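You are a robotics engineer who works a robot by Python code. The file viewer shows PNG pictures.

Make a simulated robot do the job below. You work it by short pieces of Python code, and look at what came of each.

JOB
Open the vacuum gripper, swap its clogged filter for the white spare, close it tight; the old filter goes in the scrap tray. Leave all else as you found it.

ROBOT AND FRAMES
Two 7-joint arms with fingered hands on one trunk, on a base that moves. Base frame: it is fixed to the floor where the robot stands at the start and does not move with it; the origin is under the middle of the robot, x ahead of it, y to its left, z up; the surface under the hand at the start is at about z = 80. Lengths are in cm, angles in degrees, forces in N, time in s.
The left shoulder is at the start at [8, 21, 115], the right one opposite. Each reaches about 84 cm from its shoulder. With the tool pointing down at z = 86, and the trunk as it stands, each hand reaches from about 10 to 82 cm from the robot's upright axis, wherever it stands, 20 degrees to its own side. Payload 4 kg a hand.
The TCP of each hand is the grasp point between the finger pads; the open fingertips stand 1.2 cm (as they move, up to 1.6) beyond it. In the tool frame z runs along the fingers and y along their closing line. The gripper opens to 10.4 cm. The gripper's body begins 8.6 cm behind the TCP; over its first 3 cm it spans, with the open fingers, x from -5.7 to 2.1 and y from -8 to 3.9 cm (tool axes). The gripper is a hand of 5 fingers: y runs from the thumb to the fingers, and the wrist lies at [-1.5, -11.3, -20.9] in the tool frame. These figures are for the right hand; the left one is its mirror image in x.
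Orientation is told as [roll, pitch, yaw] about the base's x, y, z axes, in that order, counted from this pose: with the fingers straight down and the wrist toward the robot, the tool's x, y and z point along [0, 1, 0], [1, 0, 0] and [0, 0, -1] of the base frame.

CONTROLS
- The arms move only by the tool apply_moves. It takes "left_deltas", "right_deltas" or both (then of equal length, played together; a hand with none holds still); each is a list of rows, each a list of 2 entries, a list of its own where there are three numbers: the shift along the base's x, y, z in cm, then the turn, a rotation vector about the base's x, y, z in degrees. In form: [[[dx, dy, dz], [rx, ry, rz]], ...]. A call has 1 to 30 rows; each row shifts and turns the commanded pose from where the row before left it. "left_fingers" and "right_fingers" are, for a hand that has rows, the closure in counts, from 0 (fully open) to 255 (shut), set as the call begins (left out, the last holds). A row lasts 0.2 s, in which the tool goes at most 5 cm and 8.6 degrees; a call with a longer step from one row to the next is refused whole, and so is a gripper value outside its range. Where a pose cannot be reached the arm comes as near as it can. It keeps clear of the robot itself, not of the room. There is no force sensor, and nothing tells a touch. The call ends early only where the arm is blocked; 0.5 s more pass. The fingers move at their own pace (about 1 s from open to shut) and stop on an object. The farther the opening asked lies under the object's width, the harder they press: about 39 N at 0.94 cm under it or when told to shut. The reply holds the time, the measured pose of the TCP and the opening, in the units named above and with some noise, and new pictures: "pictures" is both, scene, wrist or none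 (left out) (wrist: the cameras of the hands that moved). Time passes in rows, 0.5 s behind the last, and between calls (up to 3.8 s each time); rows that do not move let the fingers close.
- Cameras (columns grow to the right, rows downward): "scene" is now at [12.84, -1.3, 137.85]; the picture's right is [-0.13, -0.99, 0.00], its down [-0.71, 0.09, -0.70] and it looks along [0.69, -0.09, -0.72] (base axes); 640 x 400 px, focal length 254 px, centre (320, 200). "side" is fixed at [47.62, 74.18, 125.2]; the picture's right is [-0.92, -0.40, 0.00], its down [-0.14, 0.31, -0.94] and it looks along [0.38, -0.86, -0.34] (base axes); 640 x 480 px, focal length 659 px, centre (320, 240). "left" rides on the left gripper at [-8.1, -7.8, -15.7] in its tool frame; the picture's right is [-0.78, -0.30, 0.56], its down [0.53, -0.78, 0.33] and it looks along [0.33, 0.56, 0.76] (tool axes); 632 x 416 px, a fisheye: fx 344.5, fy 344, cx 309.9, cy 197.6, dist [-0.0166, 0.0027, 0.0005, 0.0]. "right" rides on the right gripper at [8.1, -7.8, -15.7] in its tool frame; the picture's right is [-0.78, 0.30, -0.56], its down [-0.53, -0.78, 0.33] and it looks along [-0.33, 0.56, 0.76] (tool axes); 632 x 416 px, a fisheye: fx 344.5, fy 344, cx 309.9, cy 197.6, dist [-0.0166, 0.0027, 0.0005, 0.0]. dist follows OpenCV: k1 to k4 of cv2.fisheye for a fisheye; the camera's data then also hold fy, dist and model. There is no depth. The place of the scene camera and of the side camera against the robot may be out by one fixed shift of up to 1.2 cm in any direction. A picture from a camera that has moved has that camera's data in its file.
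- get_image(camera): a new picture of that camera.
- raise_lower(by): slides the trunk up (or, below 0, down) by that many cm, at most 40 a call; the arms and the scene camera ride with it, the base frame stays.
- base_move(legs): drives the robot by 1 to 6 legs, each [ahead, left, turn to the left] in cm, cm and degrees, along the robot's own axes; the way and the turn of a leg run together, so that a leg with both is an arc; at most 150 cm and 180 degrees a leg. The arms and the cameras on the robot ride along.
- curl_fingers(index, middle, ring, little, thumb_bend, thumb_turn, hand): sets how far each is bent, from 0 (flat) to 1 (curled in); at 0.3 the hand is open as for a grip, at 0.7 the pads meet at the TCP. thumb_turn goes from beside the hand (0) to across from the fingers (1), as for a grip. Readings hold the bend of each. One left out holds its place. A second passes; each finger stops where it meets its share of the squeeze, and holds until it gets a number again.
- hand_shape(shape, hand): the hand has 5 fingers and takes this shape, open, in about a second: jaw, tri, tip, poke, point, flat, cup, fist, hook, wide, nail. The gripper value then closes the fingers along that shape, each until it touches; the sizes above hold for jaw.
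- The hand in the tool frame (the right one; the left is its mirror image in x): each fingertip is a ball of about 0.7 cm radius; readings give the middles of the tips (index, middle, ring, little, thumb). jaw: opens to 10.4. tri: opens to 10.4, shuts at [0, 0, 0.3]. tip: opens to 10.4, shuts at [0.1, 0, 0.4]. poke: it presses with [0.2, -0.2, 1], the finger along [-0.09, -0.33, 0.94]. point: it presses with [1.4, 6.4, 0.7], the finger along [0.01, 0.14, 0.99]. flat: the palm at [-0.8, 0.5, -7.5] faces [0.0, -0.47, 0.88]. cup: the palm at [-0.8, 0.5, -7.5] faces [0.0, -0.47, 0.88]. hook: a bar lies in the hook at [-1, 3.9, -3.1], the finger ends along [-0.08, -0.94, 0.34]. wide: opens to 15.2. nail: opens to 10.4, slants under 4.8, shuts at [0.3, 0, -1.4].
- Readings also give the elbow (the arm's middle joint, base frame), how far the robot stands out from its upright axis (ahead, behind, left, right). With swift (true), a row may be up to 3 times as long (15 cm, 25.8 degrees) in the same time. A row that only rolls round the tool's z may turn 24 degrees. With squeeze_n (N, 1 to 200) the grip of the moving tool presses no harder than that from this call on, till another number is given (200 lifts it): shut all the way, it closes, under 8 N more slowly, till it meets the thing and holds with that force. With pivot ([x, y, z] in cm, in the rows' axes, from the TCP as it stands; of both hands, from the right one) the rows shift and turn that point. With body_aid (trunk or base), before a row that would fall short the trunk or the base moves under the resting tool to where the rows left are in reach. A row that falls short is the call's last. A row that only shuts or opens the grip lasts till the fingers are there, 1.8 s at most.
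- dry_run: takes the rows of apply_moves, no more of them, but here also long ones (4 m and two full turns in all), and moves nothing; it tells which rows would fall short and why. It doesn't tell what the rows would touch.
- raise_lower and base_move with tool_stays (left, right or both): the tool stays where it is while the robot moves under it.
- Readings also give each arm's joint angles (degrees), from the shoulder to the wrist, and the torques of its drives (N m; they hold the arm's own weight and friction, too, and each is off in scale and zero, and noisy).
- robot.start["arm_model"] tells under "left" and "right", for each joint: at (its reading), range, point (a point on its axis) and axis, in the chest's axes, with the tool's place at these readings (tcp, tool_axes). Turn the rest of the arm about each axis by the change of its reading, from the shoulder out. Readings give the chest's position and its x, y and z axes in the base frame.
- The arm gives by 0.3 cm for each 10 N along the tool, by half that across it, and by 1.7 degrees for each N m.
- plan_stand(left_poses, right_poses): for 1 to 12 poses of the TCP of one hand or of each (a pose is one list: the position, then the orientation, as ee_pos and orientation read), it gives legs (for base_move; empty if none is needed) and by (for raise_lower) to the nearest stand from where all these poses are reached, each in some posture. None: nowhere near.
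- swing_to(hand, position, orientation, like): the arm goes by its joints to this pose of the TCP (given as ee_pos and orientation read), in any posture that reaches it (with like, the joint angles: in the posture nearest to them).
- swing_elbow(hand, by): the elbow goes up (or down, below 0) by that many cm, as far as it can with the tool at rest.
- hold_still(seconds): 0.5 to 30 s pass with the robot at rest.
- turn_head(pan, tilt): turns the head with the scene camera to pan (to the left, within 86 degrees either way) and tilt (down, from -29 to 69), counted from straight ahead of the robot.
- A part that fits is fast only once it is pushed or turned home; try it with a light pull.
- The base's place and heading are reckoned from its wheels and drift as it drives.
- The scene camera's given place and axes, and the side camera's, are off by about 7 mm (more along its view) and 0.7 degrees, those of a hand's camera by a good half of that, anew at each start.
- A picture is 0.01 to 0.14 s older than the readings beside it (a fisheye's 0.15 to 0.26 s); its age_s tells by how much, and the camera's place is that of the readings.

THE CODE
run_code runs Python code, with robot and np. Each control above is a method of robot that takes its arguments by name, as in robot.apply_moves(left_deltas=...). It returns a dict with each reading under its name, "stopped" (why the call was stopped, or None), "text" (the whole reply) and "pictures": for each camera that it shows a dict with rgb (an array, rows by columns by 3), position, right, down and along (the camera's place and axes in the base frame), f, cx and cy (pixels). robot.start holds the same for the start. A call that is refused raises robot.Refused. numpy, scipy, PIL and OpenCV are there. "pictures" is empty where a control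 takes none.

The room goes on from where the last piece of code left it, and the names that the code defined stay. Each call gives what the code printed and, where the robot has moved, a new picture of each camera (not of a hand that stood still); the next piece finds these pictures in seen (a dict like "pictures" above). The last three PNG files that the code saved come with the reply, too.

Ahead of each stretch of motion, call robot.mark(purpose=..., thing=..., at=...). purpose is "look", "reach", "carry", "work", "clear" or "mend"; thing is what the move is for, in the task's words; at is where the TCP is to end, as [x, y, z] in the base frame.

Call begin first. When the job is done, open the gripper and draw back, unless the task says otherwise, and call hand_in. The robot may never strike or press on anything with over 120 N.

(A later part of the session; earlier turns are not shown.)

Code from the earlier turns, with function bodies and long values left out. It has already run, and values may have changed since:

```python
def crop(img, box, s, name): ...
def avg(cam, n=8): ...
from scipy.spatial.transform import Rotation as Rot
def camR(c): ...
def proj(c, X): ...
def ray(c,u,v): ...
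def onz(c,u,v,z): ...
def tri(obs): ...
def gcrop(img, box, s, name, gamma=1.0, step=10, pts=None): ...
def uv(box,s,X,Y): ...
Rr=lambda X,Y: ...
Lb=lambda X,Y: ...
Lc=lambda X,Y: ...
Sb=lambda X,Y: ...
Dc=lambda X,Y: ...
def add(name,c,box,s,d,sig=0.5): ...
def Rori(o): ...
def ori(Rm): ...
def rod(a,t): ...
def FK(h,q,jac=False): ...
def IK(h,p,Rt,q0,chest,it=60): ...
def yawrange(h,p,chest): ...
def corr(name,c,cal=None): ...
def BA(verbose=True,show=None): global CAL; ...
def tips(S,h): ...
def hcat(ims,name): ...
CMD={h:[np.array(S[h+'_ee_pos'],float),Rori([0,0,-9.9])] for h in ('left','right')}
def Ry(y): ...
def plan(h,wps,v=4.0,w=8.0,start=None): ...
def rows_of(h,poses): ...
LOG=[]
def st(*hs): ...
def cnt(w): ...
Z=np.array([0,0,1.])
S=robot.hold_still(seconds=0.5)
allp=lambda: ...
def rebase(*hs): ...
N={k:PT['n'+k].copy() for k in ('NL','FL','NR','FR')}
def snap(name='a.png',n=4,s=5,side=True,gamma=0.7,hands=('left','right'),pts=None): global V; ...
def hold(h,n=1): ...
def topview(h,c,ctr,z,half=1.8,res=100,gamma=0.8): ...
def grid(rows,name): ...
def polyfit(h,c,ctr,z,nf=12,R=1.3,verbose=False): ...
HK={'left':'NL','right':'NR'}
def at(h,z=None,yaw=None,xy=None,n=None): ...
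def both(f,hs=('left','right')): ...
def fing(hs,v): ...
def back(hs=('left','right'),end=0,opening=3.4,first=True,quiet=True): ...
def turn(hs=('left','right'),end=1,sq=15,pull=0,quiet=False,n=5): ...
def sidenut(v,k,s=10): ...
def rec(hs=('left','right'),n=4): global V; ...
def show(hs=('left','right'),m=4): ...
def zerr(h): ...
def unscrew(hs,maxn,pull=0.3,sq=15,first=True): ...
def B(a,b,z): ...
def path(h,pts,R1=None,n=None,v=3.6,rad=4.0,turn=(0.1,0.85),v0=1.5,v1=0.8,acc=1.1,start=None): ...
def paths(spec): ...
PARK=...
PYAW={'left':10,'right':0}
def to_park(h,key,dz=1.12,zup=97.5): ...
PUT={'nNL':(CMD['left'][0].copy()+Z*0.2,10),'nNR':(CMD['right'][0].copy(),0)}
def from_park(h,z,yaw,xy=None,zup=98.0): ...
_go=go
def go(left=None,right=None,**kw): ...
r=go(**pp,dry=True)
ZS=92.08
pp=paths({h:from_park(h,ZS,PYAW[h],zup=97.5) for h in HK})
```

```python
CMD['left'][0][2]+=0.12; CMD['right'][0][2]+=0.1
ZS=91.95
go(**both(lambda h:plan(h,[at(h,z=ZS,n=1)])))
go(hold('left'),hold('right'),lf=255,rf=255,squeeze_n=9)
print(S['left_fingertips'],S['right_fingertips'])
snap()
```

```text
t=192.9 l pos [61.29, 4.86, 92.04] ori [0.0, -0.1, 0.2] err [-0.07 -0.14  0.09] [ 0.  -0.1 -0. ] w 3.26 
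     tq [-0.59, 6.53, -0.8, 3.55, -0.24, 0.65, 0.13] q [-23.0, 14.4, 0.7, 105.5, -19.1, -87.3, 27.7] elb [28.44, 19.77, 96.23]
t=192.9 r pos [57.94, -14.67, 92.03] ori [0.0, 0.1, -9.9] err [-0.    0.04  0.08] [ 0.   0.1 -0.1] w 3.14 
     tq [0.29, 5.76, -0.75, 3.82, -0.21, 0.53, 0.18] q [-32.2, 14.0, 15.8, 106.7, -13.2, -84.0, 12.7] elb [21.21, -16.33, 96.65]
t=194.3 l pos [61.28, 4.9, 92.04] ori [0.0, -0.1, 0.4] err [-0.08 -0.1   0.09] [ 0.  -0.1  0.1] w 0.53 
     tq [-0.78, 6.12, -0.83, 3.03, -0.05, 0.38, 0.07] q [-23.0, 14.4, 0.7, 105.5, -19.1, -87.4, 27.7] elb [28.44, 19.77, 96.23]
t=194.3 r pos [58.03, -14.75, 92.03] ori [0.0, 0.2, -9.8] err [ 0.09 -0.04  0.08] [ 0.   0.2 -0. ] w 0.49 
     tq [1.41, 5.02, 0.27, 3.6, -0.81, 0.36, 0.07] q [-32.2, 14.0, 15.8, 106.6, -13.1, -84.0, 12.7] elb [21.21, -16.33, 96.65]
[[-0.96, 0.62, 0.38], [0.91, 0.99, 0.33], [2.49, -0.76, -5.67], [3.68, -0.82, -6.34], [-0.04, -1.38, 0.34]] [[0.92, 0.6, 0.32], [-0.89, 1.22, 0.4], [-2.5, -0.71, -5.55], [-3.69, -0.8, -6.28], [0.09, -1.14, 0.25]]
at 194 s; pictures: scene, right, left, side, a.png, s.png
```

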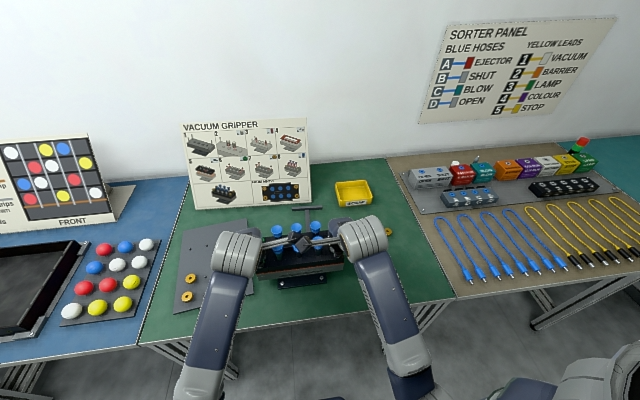

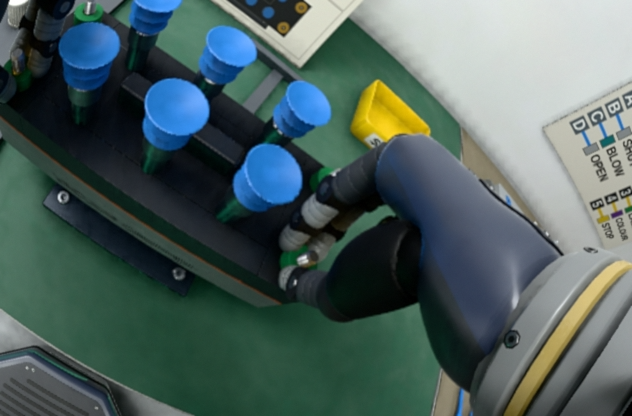

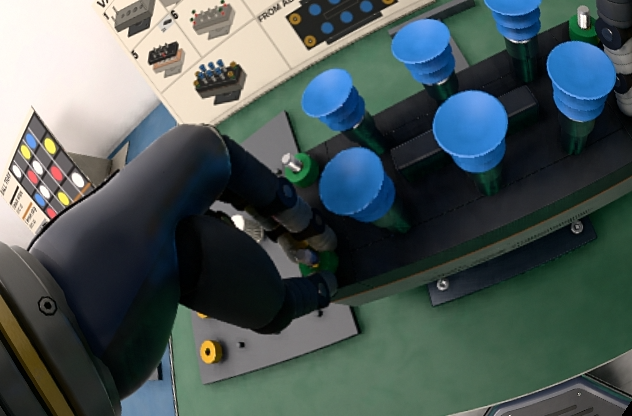

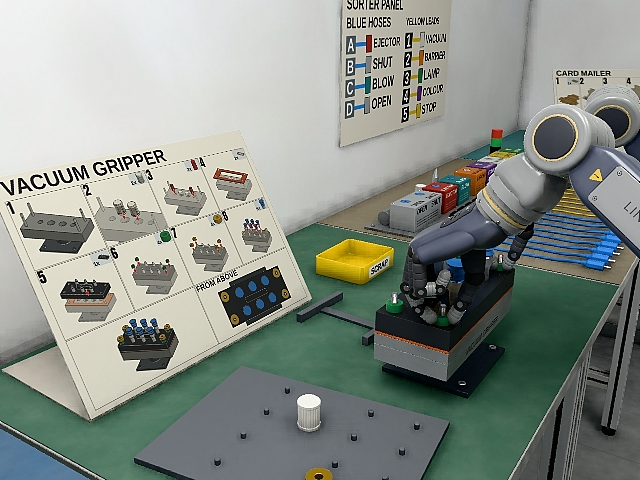

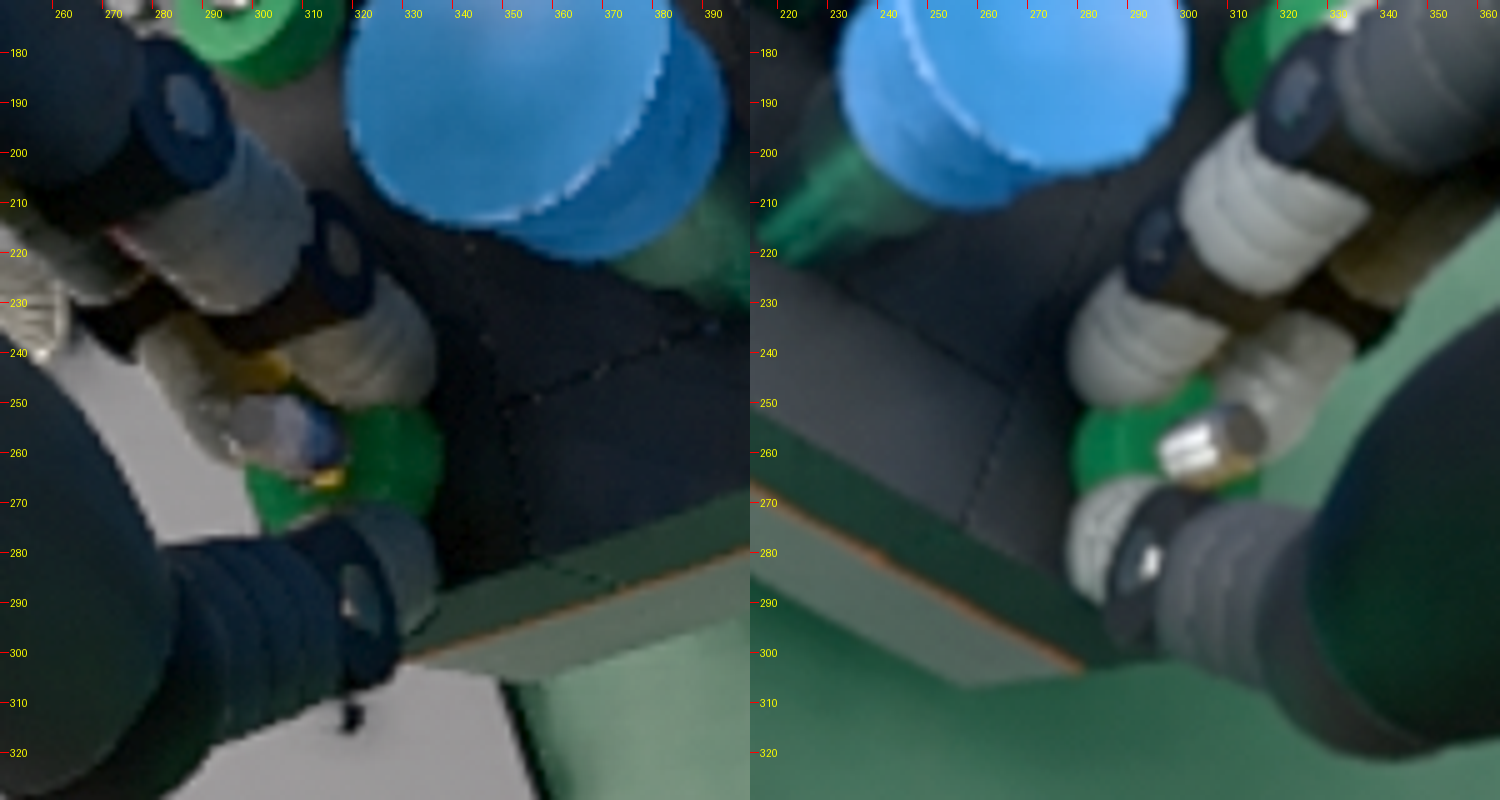

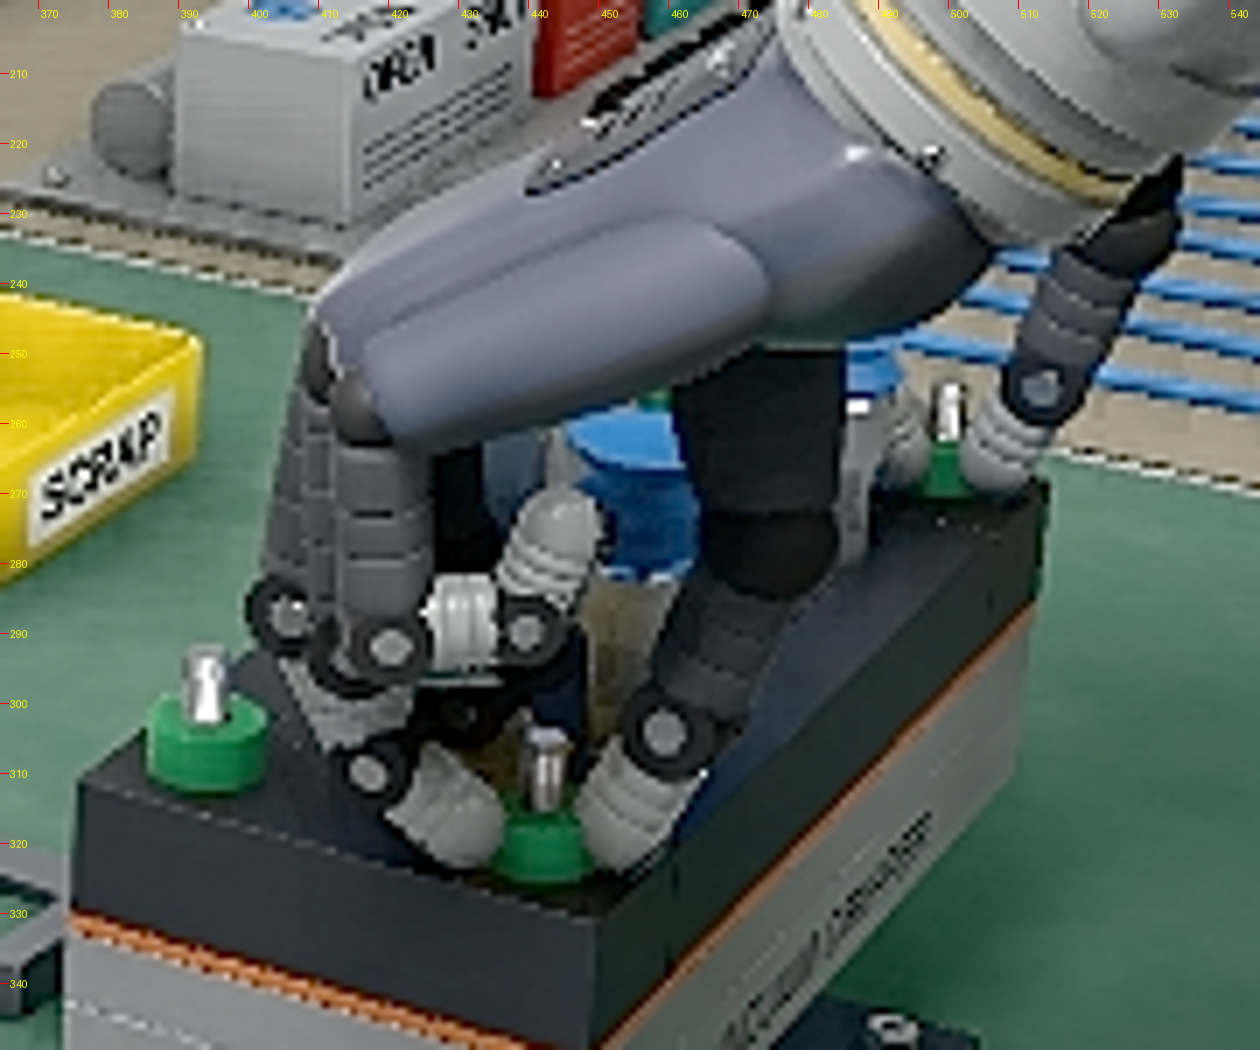

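```python
robot.mark(purpose="carry", thing="the two near green spacers", at=(PARK['sNL']+Z*1.2).tolist())
go(**both(lambda h:plan(h,[at(h,z=ZS+0.6,n=1),at(h,z=ZS+3.0,n=2)])))
print(S['left_fingertips'],S['right_fingertips'])
snap()
```

```text
t=196.0 l pos [61.39, 4.96, 94.9] ori [0.0, 0.2, 0.3] err [ 0.03 -0.04 -0.05] [-0.   0.2  0. ] w 0.46 
     tq [-0.36, 8.44, -0.6, 4.11, -0.26, 0.86, 0.1] q [-22.8, 18.1, 0.7, 107.7, -19.0, -93.1, 25.7] elb [30.26, 18.49, 96.92]
t=196.0 r pos [58.03, -14.8, 94.89] ori [0.0, 0.2, -9.9] err [ 0.09 -0.09 -0.06] [ 0.   0.2 -0.1] w 0.34 
     tq [0.45, 7.74, -0.74, 4.56, -0.29, 0.79, 0.17] q [-31.6, 17.8, 15.5, 108.9, -13.7, -89.7, 10.7] elb [23.3, -15.59, 97.11]
[[-0.96, 0.62, 0.38], [0.87, 0.93, 0.4], [2.5, -0.52, -6.64], [3.73, -0.47, -7.12], [-0.02, -1.14, 0.19]] [[0.77, 0.42, 0.3], [-0.91, 1.01, 0.38], [-2.54, -0.41, -6.66], [-3.7, -0.6, -6.94], [0.33, -0.88, 0.29]]
at 196 s; pictures: scene, right, left, side, a.png, s.png
```

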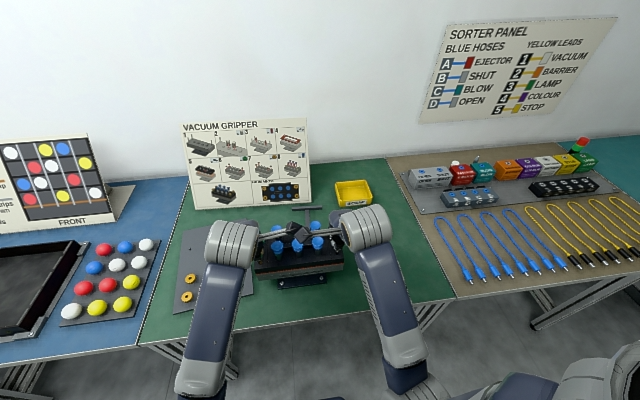

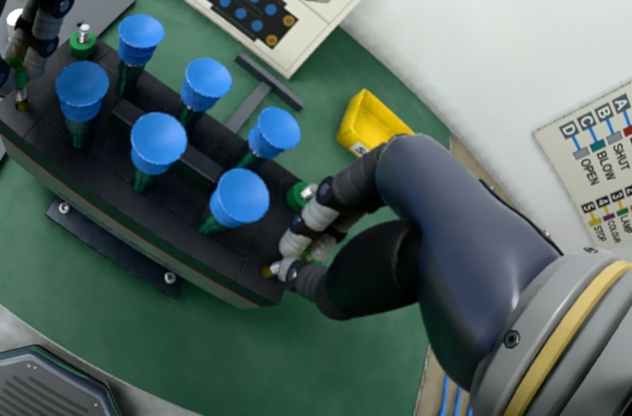

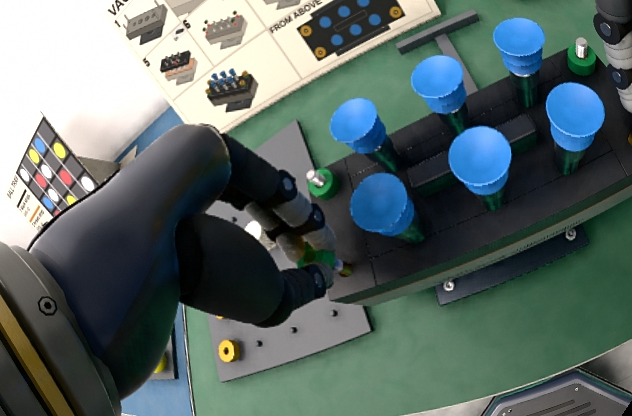

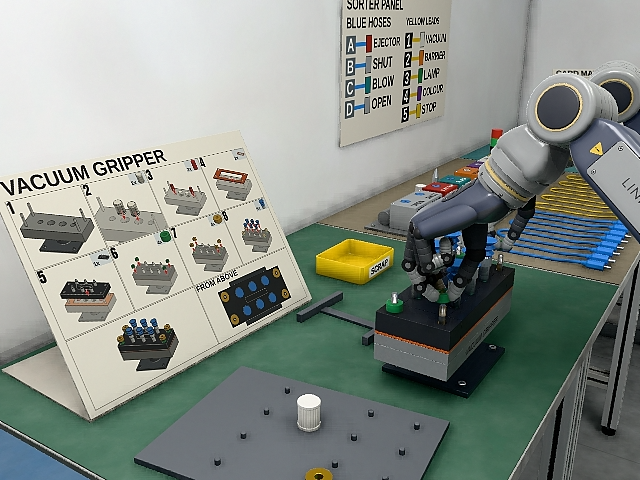

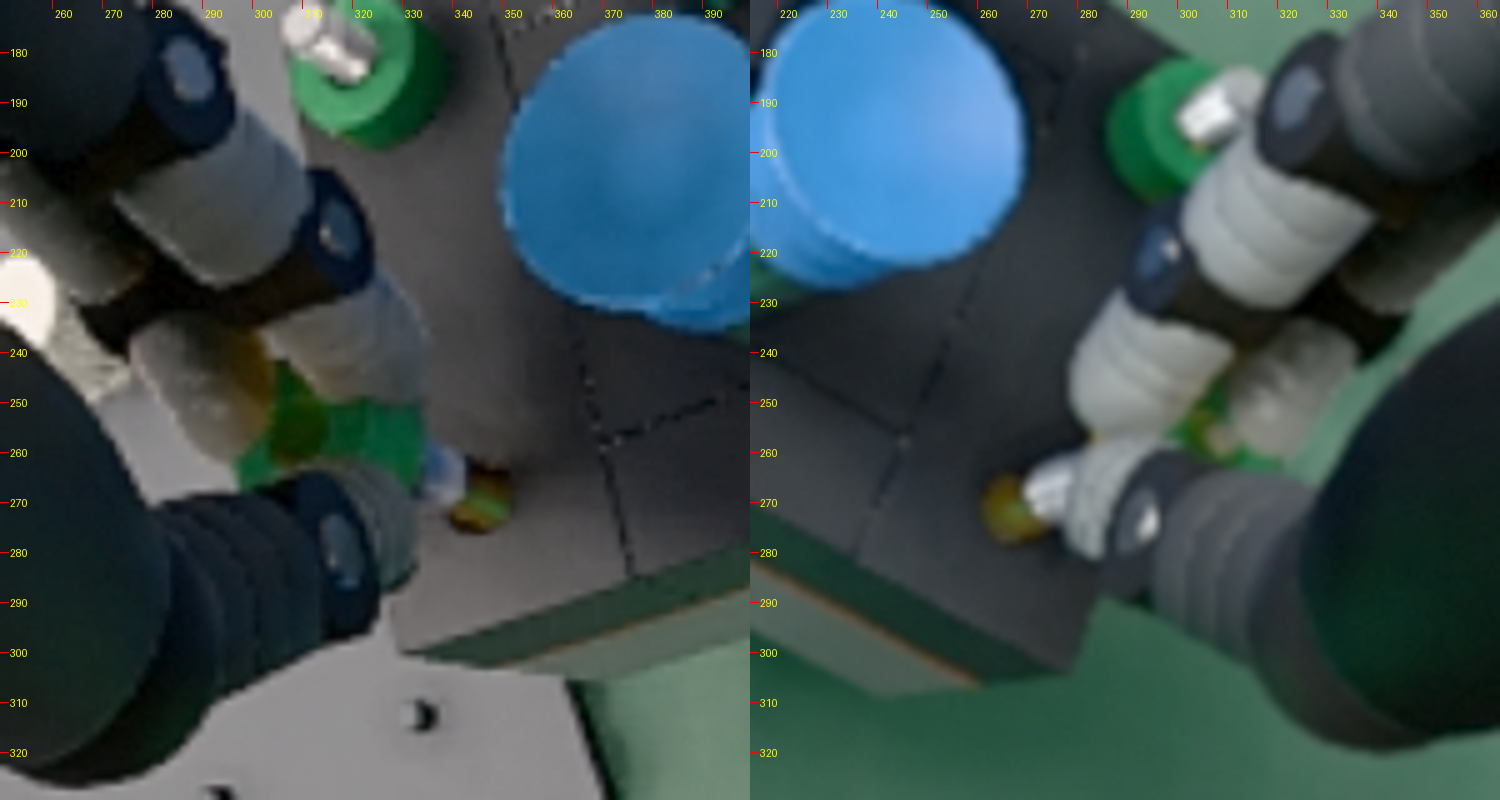

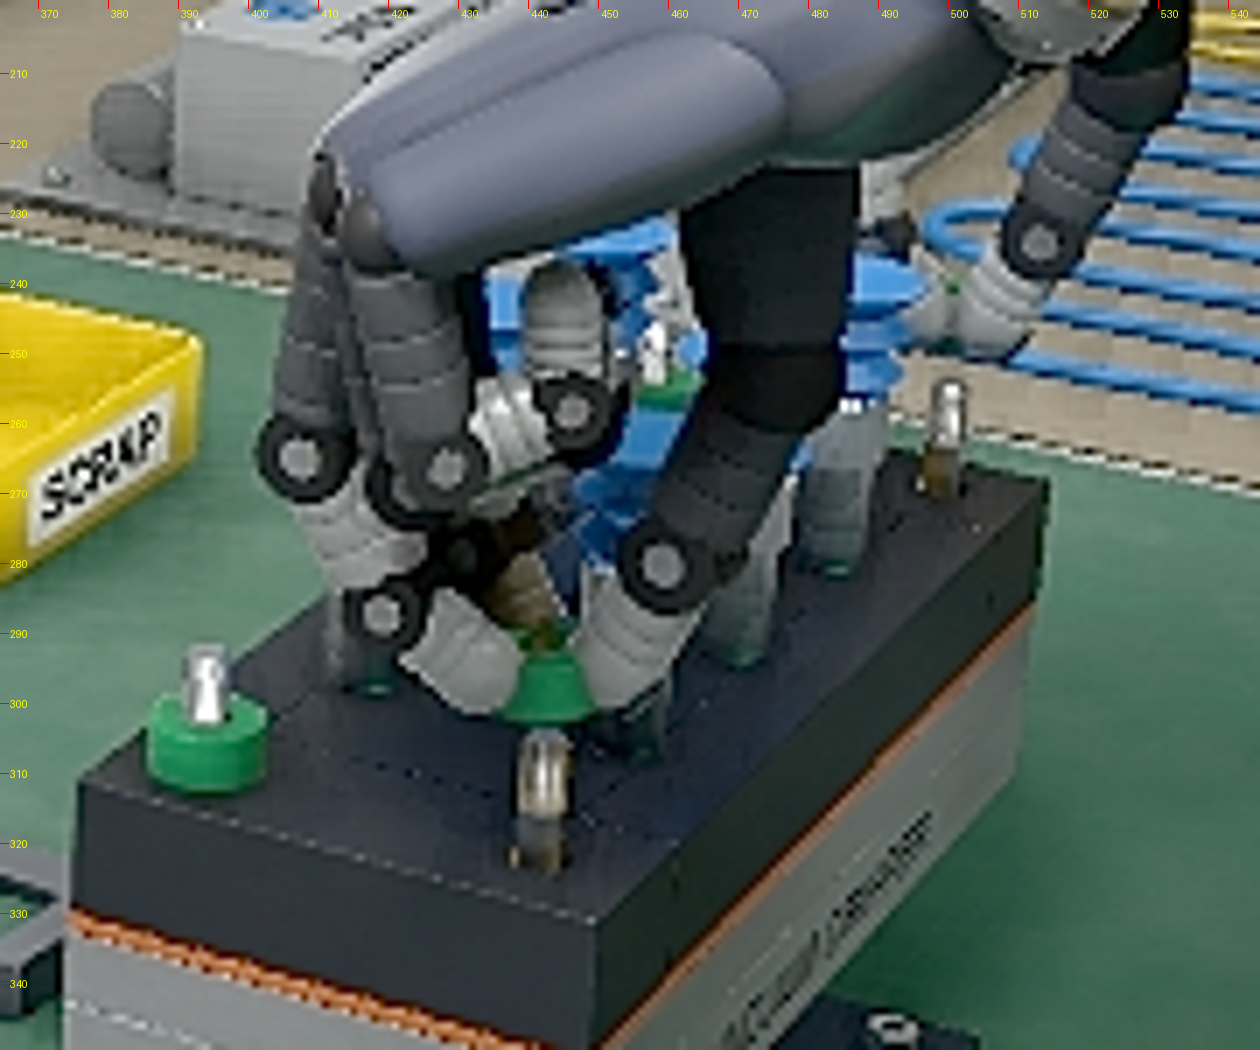

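```python
go(hold('left'),hold('right'),lf=cnt(0.9),rf=cnt(0.9),squeeze_n=3)
print(S['left_fingertips'],S['right_fingertips'])
snap()
```

```text
t=197.1 l pos [61.39, 4.97, 94.9] ori [0.0, 0.1, 0.3] err [ 0.03 -0.03 -0.05] [-0.   0.1  0. ] w 0.78 
     tq [-0.64, 8.04, -0.99, 3.86, -0.28, 0.82, 0.1] q [-22.8, 18.1, 0.7, 107.7, -19.0, -93.1, 25.7] elb [30.31, 18.59, 96.93]
t=197.1 r pos [58.03, -14.79, 94.88] ori [0.0, 0.2, -9.9] err [ 0.09 -0.08 -0.07] [ 0.   0.2 -0.1] w 0.74 
     tq [0.43, 7.82, -0.75, 4.59, -0.28, 0.76, 0.16] q [-31.6, 17.8, 15.5, 108.9, -13.7, -89.7, 10.7] elb [23.3, -15.59, 97.11]
[[-1.02, 0.84, 0.37], [0.85, 1.18, 0.39], [2.5, -0.52, -6.64], [3.73, -0.47, -7.12], [0.02, -1.31, 0.34]] [[0.94, 0.91, 0.49], [-0.87, 1.1, 0.4], [-2.5, -0.6, -6.28], [-3.62, -0.74, -6.8], [0.2, -1.25, 0.36]]
at 197 s; pictures: scene, right, left, side, a.png, s.png
```

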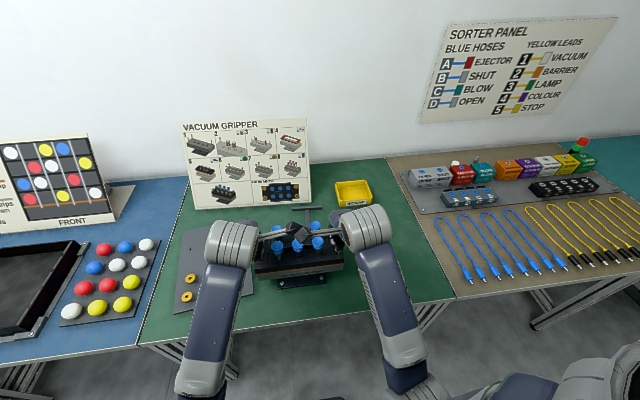

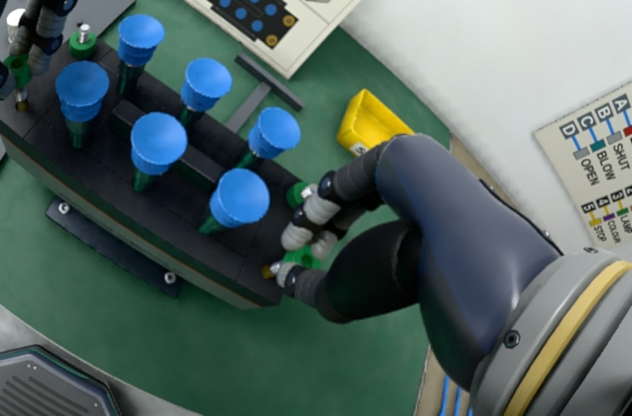

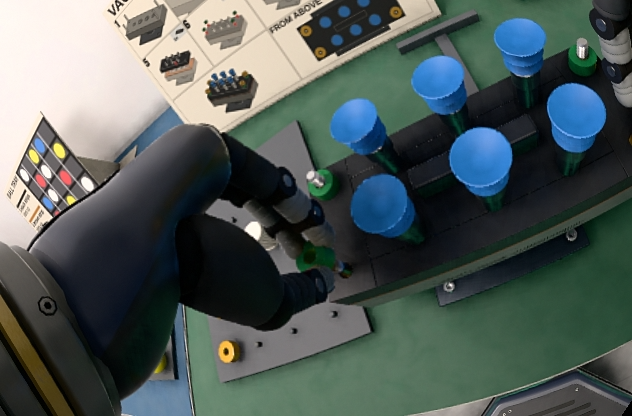

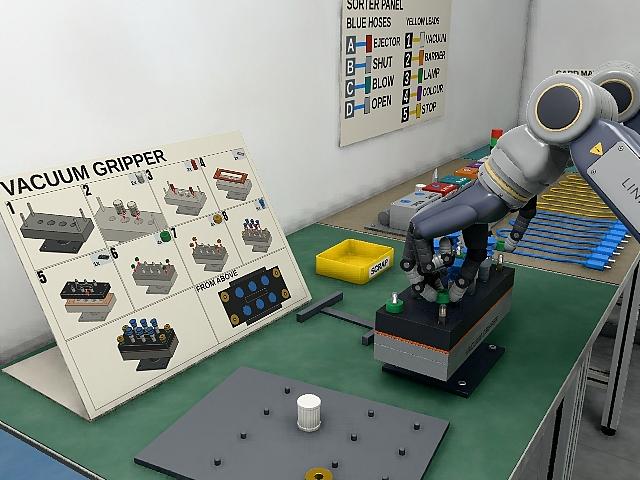

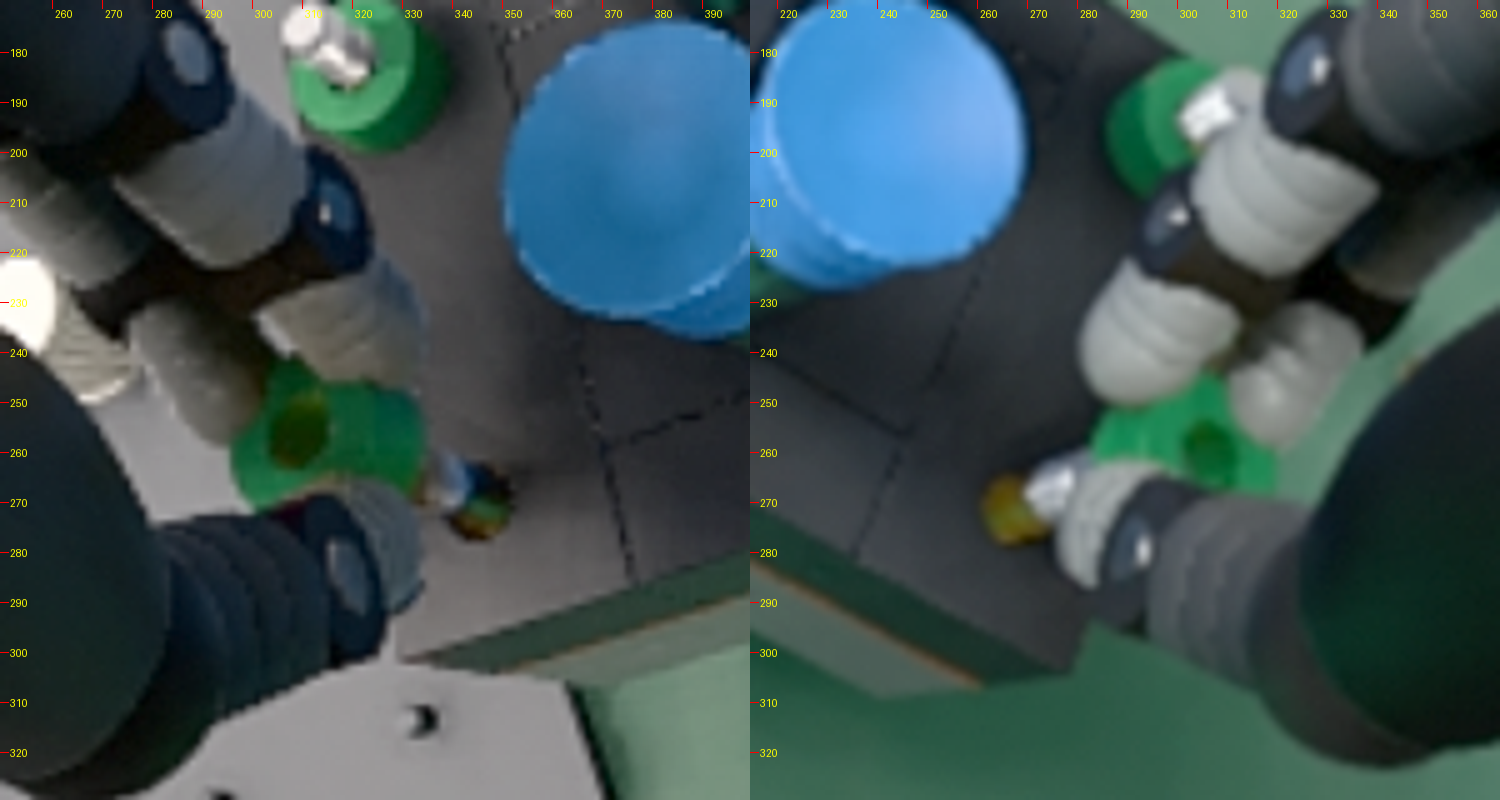

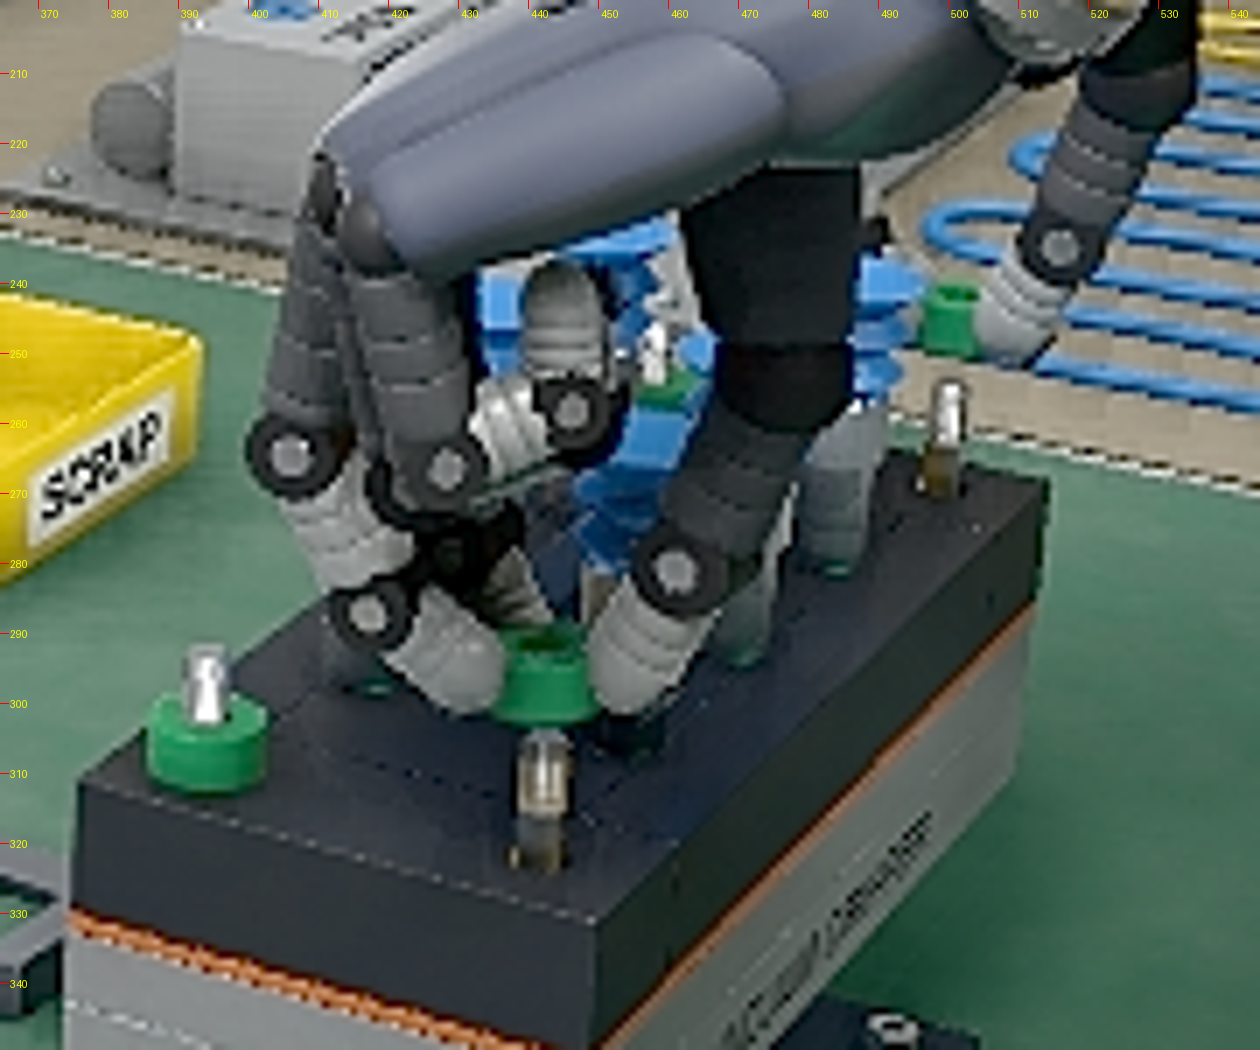

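```python
pp=paths({'left':to_park('left','sNL',dz=1.2),'right':to_park('right','sNR',dz=1.05)})
r=go(**pp,dry=True); assert 'every row is in reach' in r['text']
go(**pp)
snap('b.png',side=False)
robot.mark(purpose="clear", thing="the two near green spacers", at=CMD['left'][0].tolist())
go(hold('left'),hold('right'),lf=cnt(2.8),rf=cnt(2.8))
snap('a.png',side=False); VP3=V
PUT.update(sNL=(CMD['left'][0].copy(),10),sNR=(CMD['right'][0].copy(),0))
```

```text
every row is in reach
left fingertips at the last pose, as now bent (base frame): [[74.3, 24.6, 81.6], [74.6, 26.5, 81.6], [72.9, 28.1, 88.6], [72.9, 29.3, 89.1], [72.1, 25.6, 81.7]]
right fingertips at the last pose, as now bent (base frame): [[73.3, -35.8, 80.8], [73.1, -37.6, 80.8], [71.1, -38.9, 87.4], [70.7, -40.0, 87.7], [70.9, -36.2, 80.9]]
t=200.7 l pos [73.52, 25.71, 81.99] ori [0.0, -0.1, 0.2] err [0.12 0.11 0.04] [ 0.  -0.1 -0. ] w 0.79 
     tq [-0.18, 8.21, -0.94, 4.02, 0.05, 0.57, 0.07] q [5.5, 21.2, 15.5, 76.7, 1.7, -60.6, -11.9] elb [32.97, 21.28, 97.53]
t=200.7 r pos [72.2, -36.52, 81.21] ori [0.1, 0.2, -9.9] err [ 0.13 -0.11  0.01] [ 0.1  0.2 -0.2] w 0.83 
     tq [0.61, 12.87, -1.31, 4.62, 0.05, 0.68, 0.16] q [0.4, 39.8, 24.7, 50.0, -1.2, -52.6, -24.3] elb [34.37, -21.2, 101.84]
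t=201.8 l pos [73.4, 25.78, 81.93] ori [0.0, 0.2, 0.3] err [ 0.    0.18 -0.02] [-0.   0.2  0. ] w 3.28 
     tq [-0.31, 9.49, -1.09, 4.14, 0.11, 0.79, 0.09] q [5.5, 21.2, 15.5, 76.6, 1.6, -60.8, -11.9] elb [32.97, 21.28, 97.53]
t=201.8 r pos [72.18, -36.48, 81.21] ori [0.0, 0.3, -9.8] err [ 0.11 -0.07  0.01] [ 0.1  0.3 -0. ] w 2.87 
     tq [0.49, 12.58, -1.34, 4.82, 0.08, 0.76, 0.14] q [0.3, 39.9, 24.7, 49.9, -1.2, -52.7, -24.3] elb [34.37, -21.2, 101.84]
at 202 s; pictures: scene, right, left, side, b.png, a.png
```

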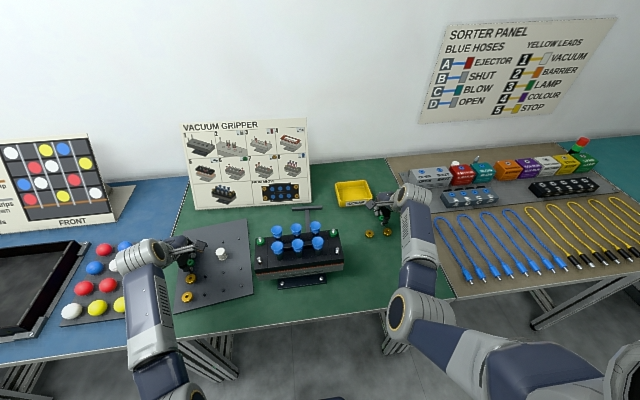

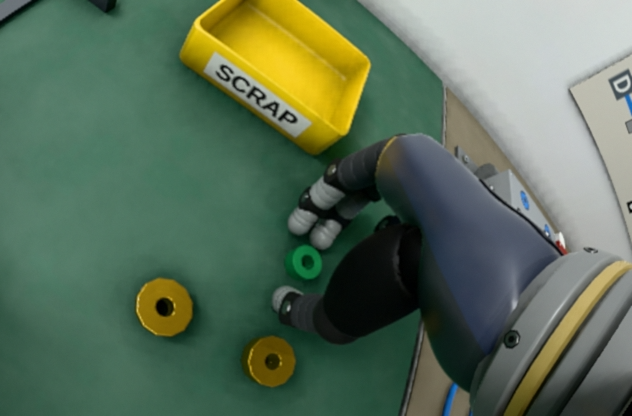

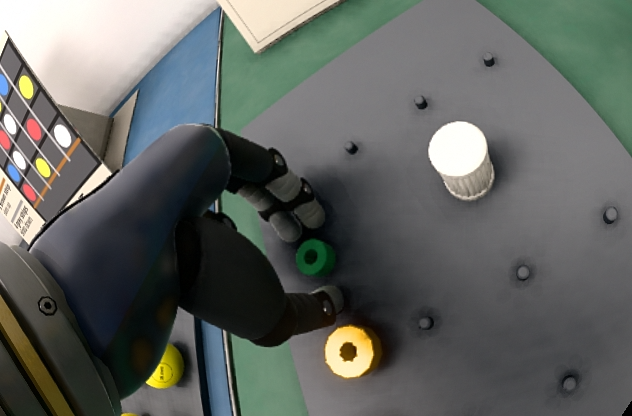

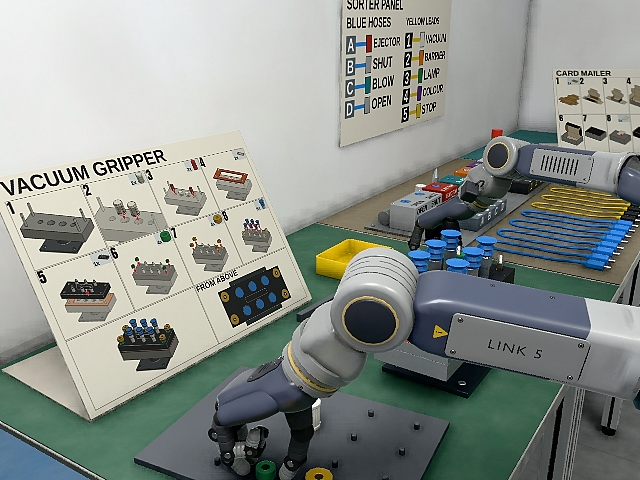

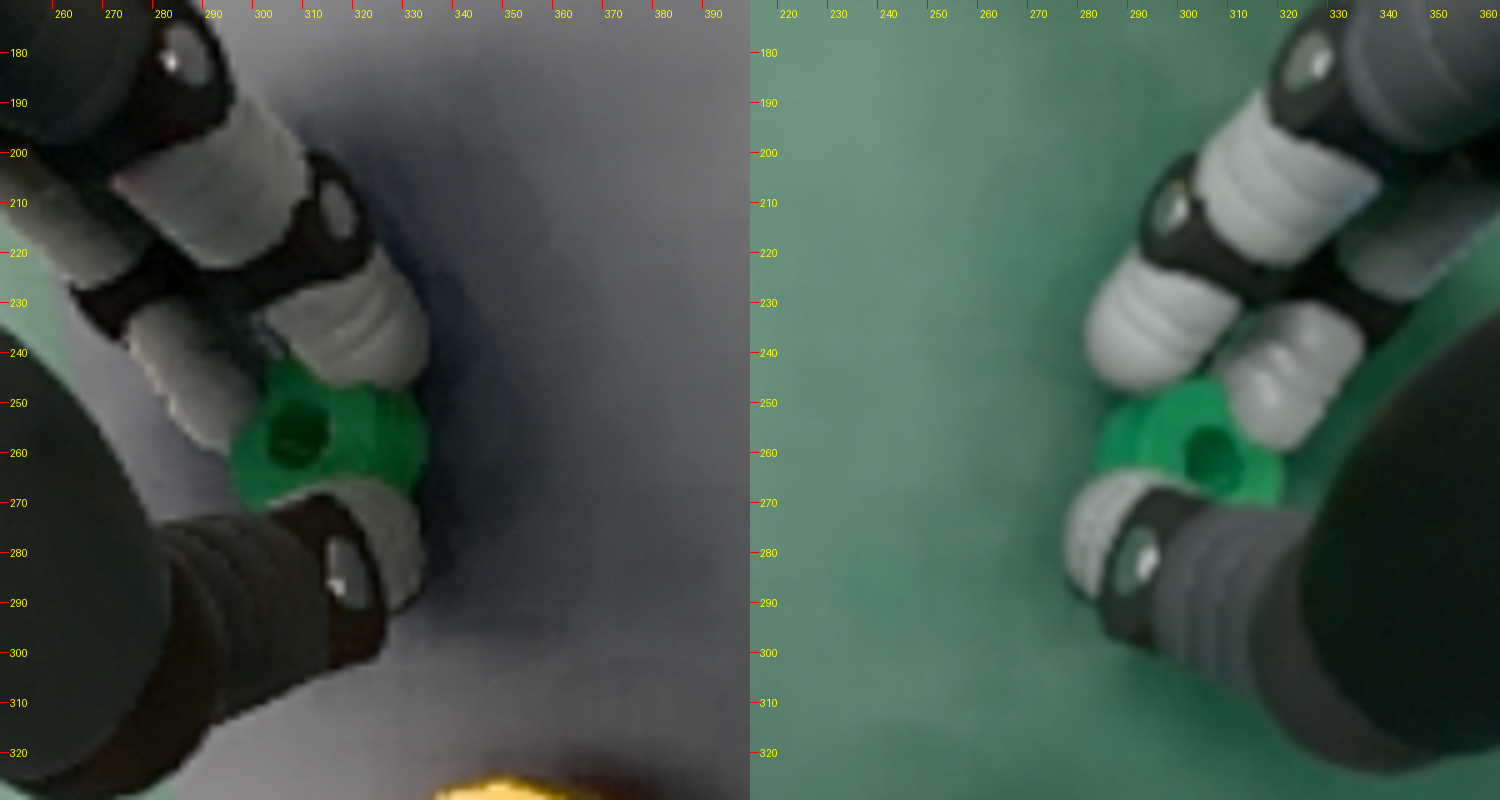

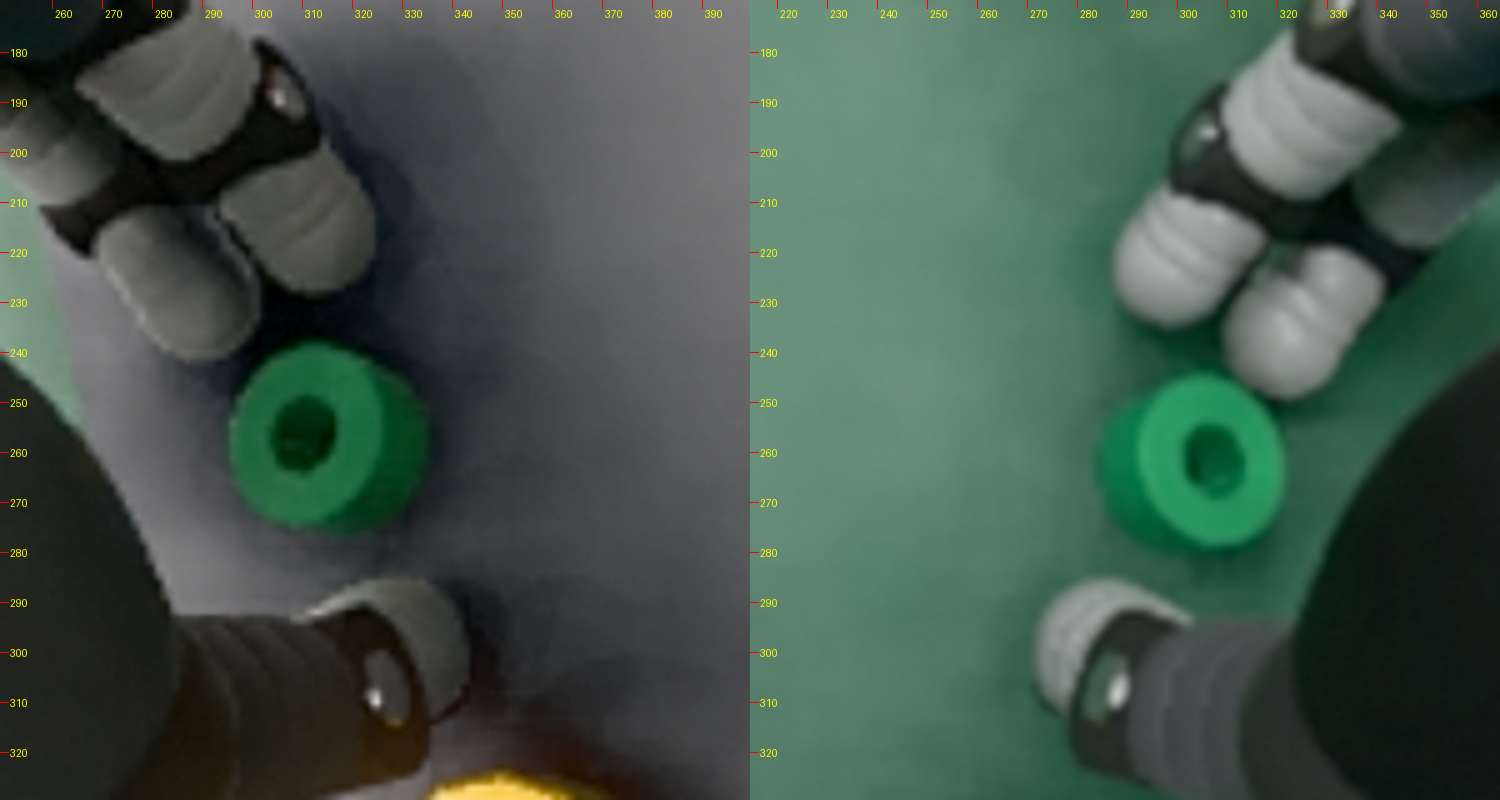

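```python
HK.update(left='FL',right='FR')
pp=paths({h:from_park(h,ZS,PYAW[h],zup=97.5) for h in HK})
robot.mark(purpose="reach", thing="the two far green spacers", at=[*N['FL'][:2],ZS])
go(**pp,lf=cnt(3.0),rf=cnt(3.0))
snap('b.png',side=False,pts=[np.r_[v[:2],91.9] for v in N.values()]); VSF=V
go(hold('left'),hold('right'),lf=cnt(1.0),rf=cnt(1.0),squeeze_n=3)
print(S['left_fingertips'],S['right_fingertips'])
snap()
```

```text
t=205.1 l pos [67.22, 3.9, 92.07] ori [0.0, 0.1, 0.3] err [-0.21 -0.05  0.12] [-0.   0.1  0. ] w 2.96 
     tq [-0.19, 8.73, -0.7, 3.18, -0.09, 0.61, 0.07] q [-21.5, 23.9, 3.9, 92.9, -17.9, -83.3, 24.5] elb [32.76, 17.19, 97.6]
t=205.1 r pos [63.98, -15.9, 92.09] ori [0.0, 0.2, -9.8] err [-0.04 -0.16  0.14] [ 0.   0.2 -0. ] w 2.95 
     tq [0.65, 8.28, -1.0, 3.81, -0.15, 0.48, 0.1] q [-28.3, 24.1, 16.8, 93.7, -13.3, -80.1, 8.5] elb [26.83, -15.12, 97.66]
t=206.4 l pos [67.37, 3.95, 92.07] ori [0.0, 0.1, 0.3] err [-0.06 -0.    0.12] [-0.   0.1  0. ] w 1.27 
     tq [-1.03, 7.68, -1.12, 3.74, -0.04, 0.16, 0.04] q [-21.5, 23.9, 3.9, 92.9, -18.0, -83.2, 24.5] elb [32.76, 17.19, 97.6]
t=206.4 r pos [63.97, -15.82, 92.04] ori [0.0, 0.3, -9.9] err [-0.05 -0.08  0.09] [ 0.1  0.3 -0.1] w 1.32 
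     tq [0.54, 8.51, -0.69, 4.26, -0.27, 0.69, 0.09] q [-28.3, 24.0, 16.8, 93.8, -13.3, -80.1, 8.5] elb [26.56, -14.72, 97.74]
[[-0.87, 1.42, 0.48], [0.85, 1.28, 0.37], [2.41, -0.73, -5.86], [3.67, -0.86, -6.54], [0.0, -1.31, 0.16]] [[0.81, 1.04, 0.32], [-0.82, 1.14, 0.3], [-2.47, -0.68, -6.02], [-3.6, -0.8, -6.61], [-0.03, -1.22, 0.15]]
at 206 s; pictures: scene, right, left, side, b.png, a.png, s.png
```

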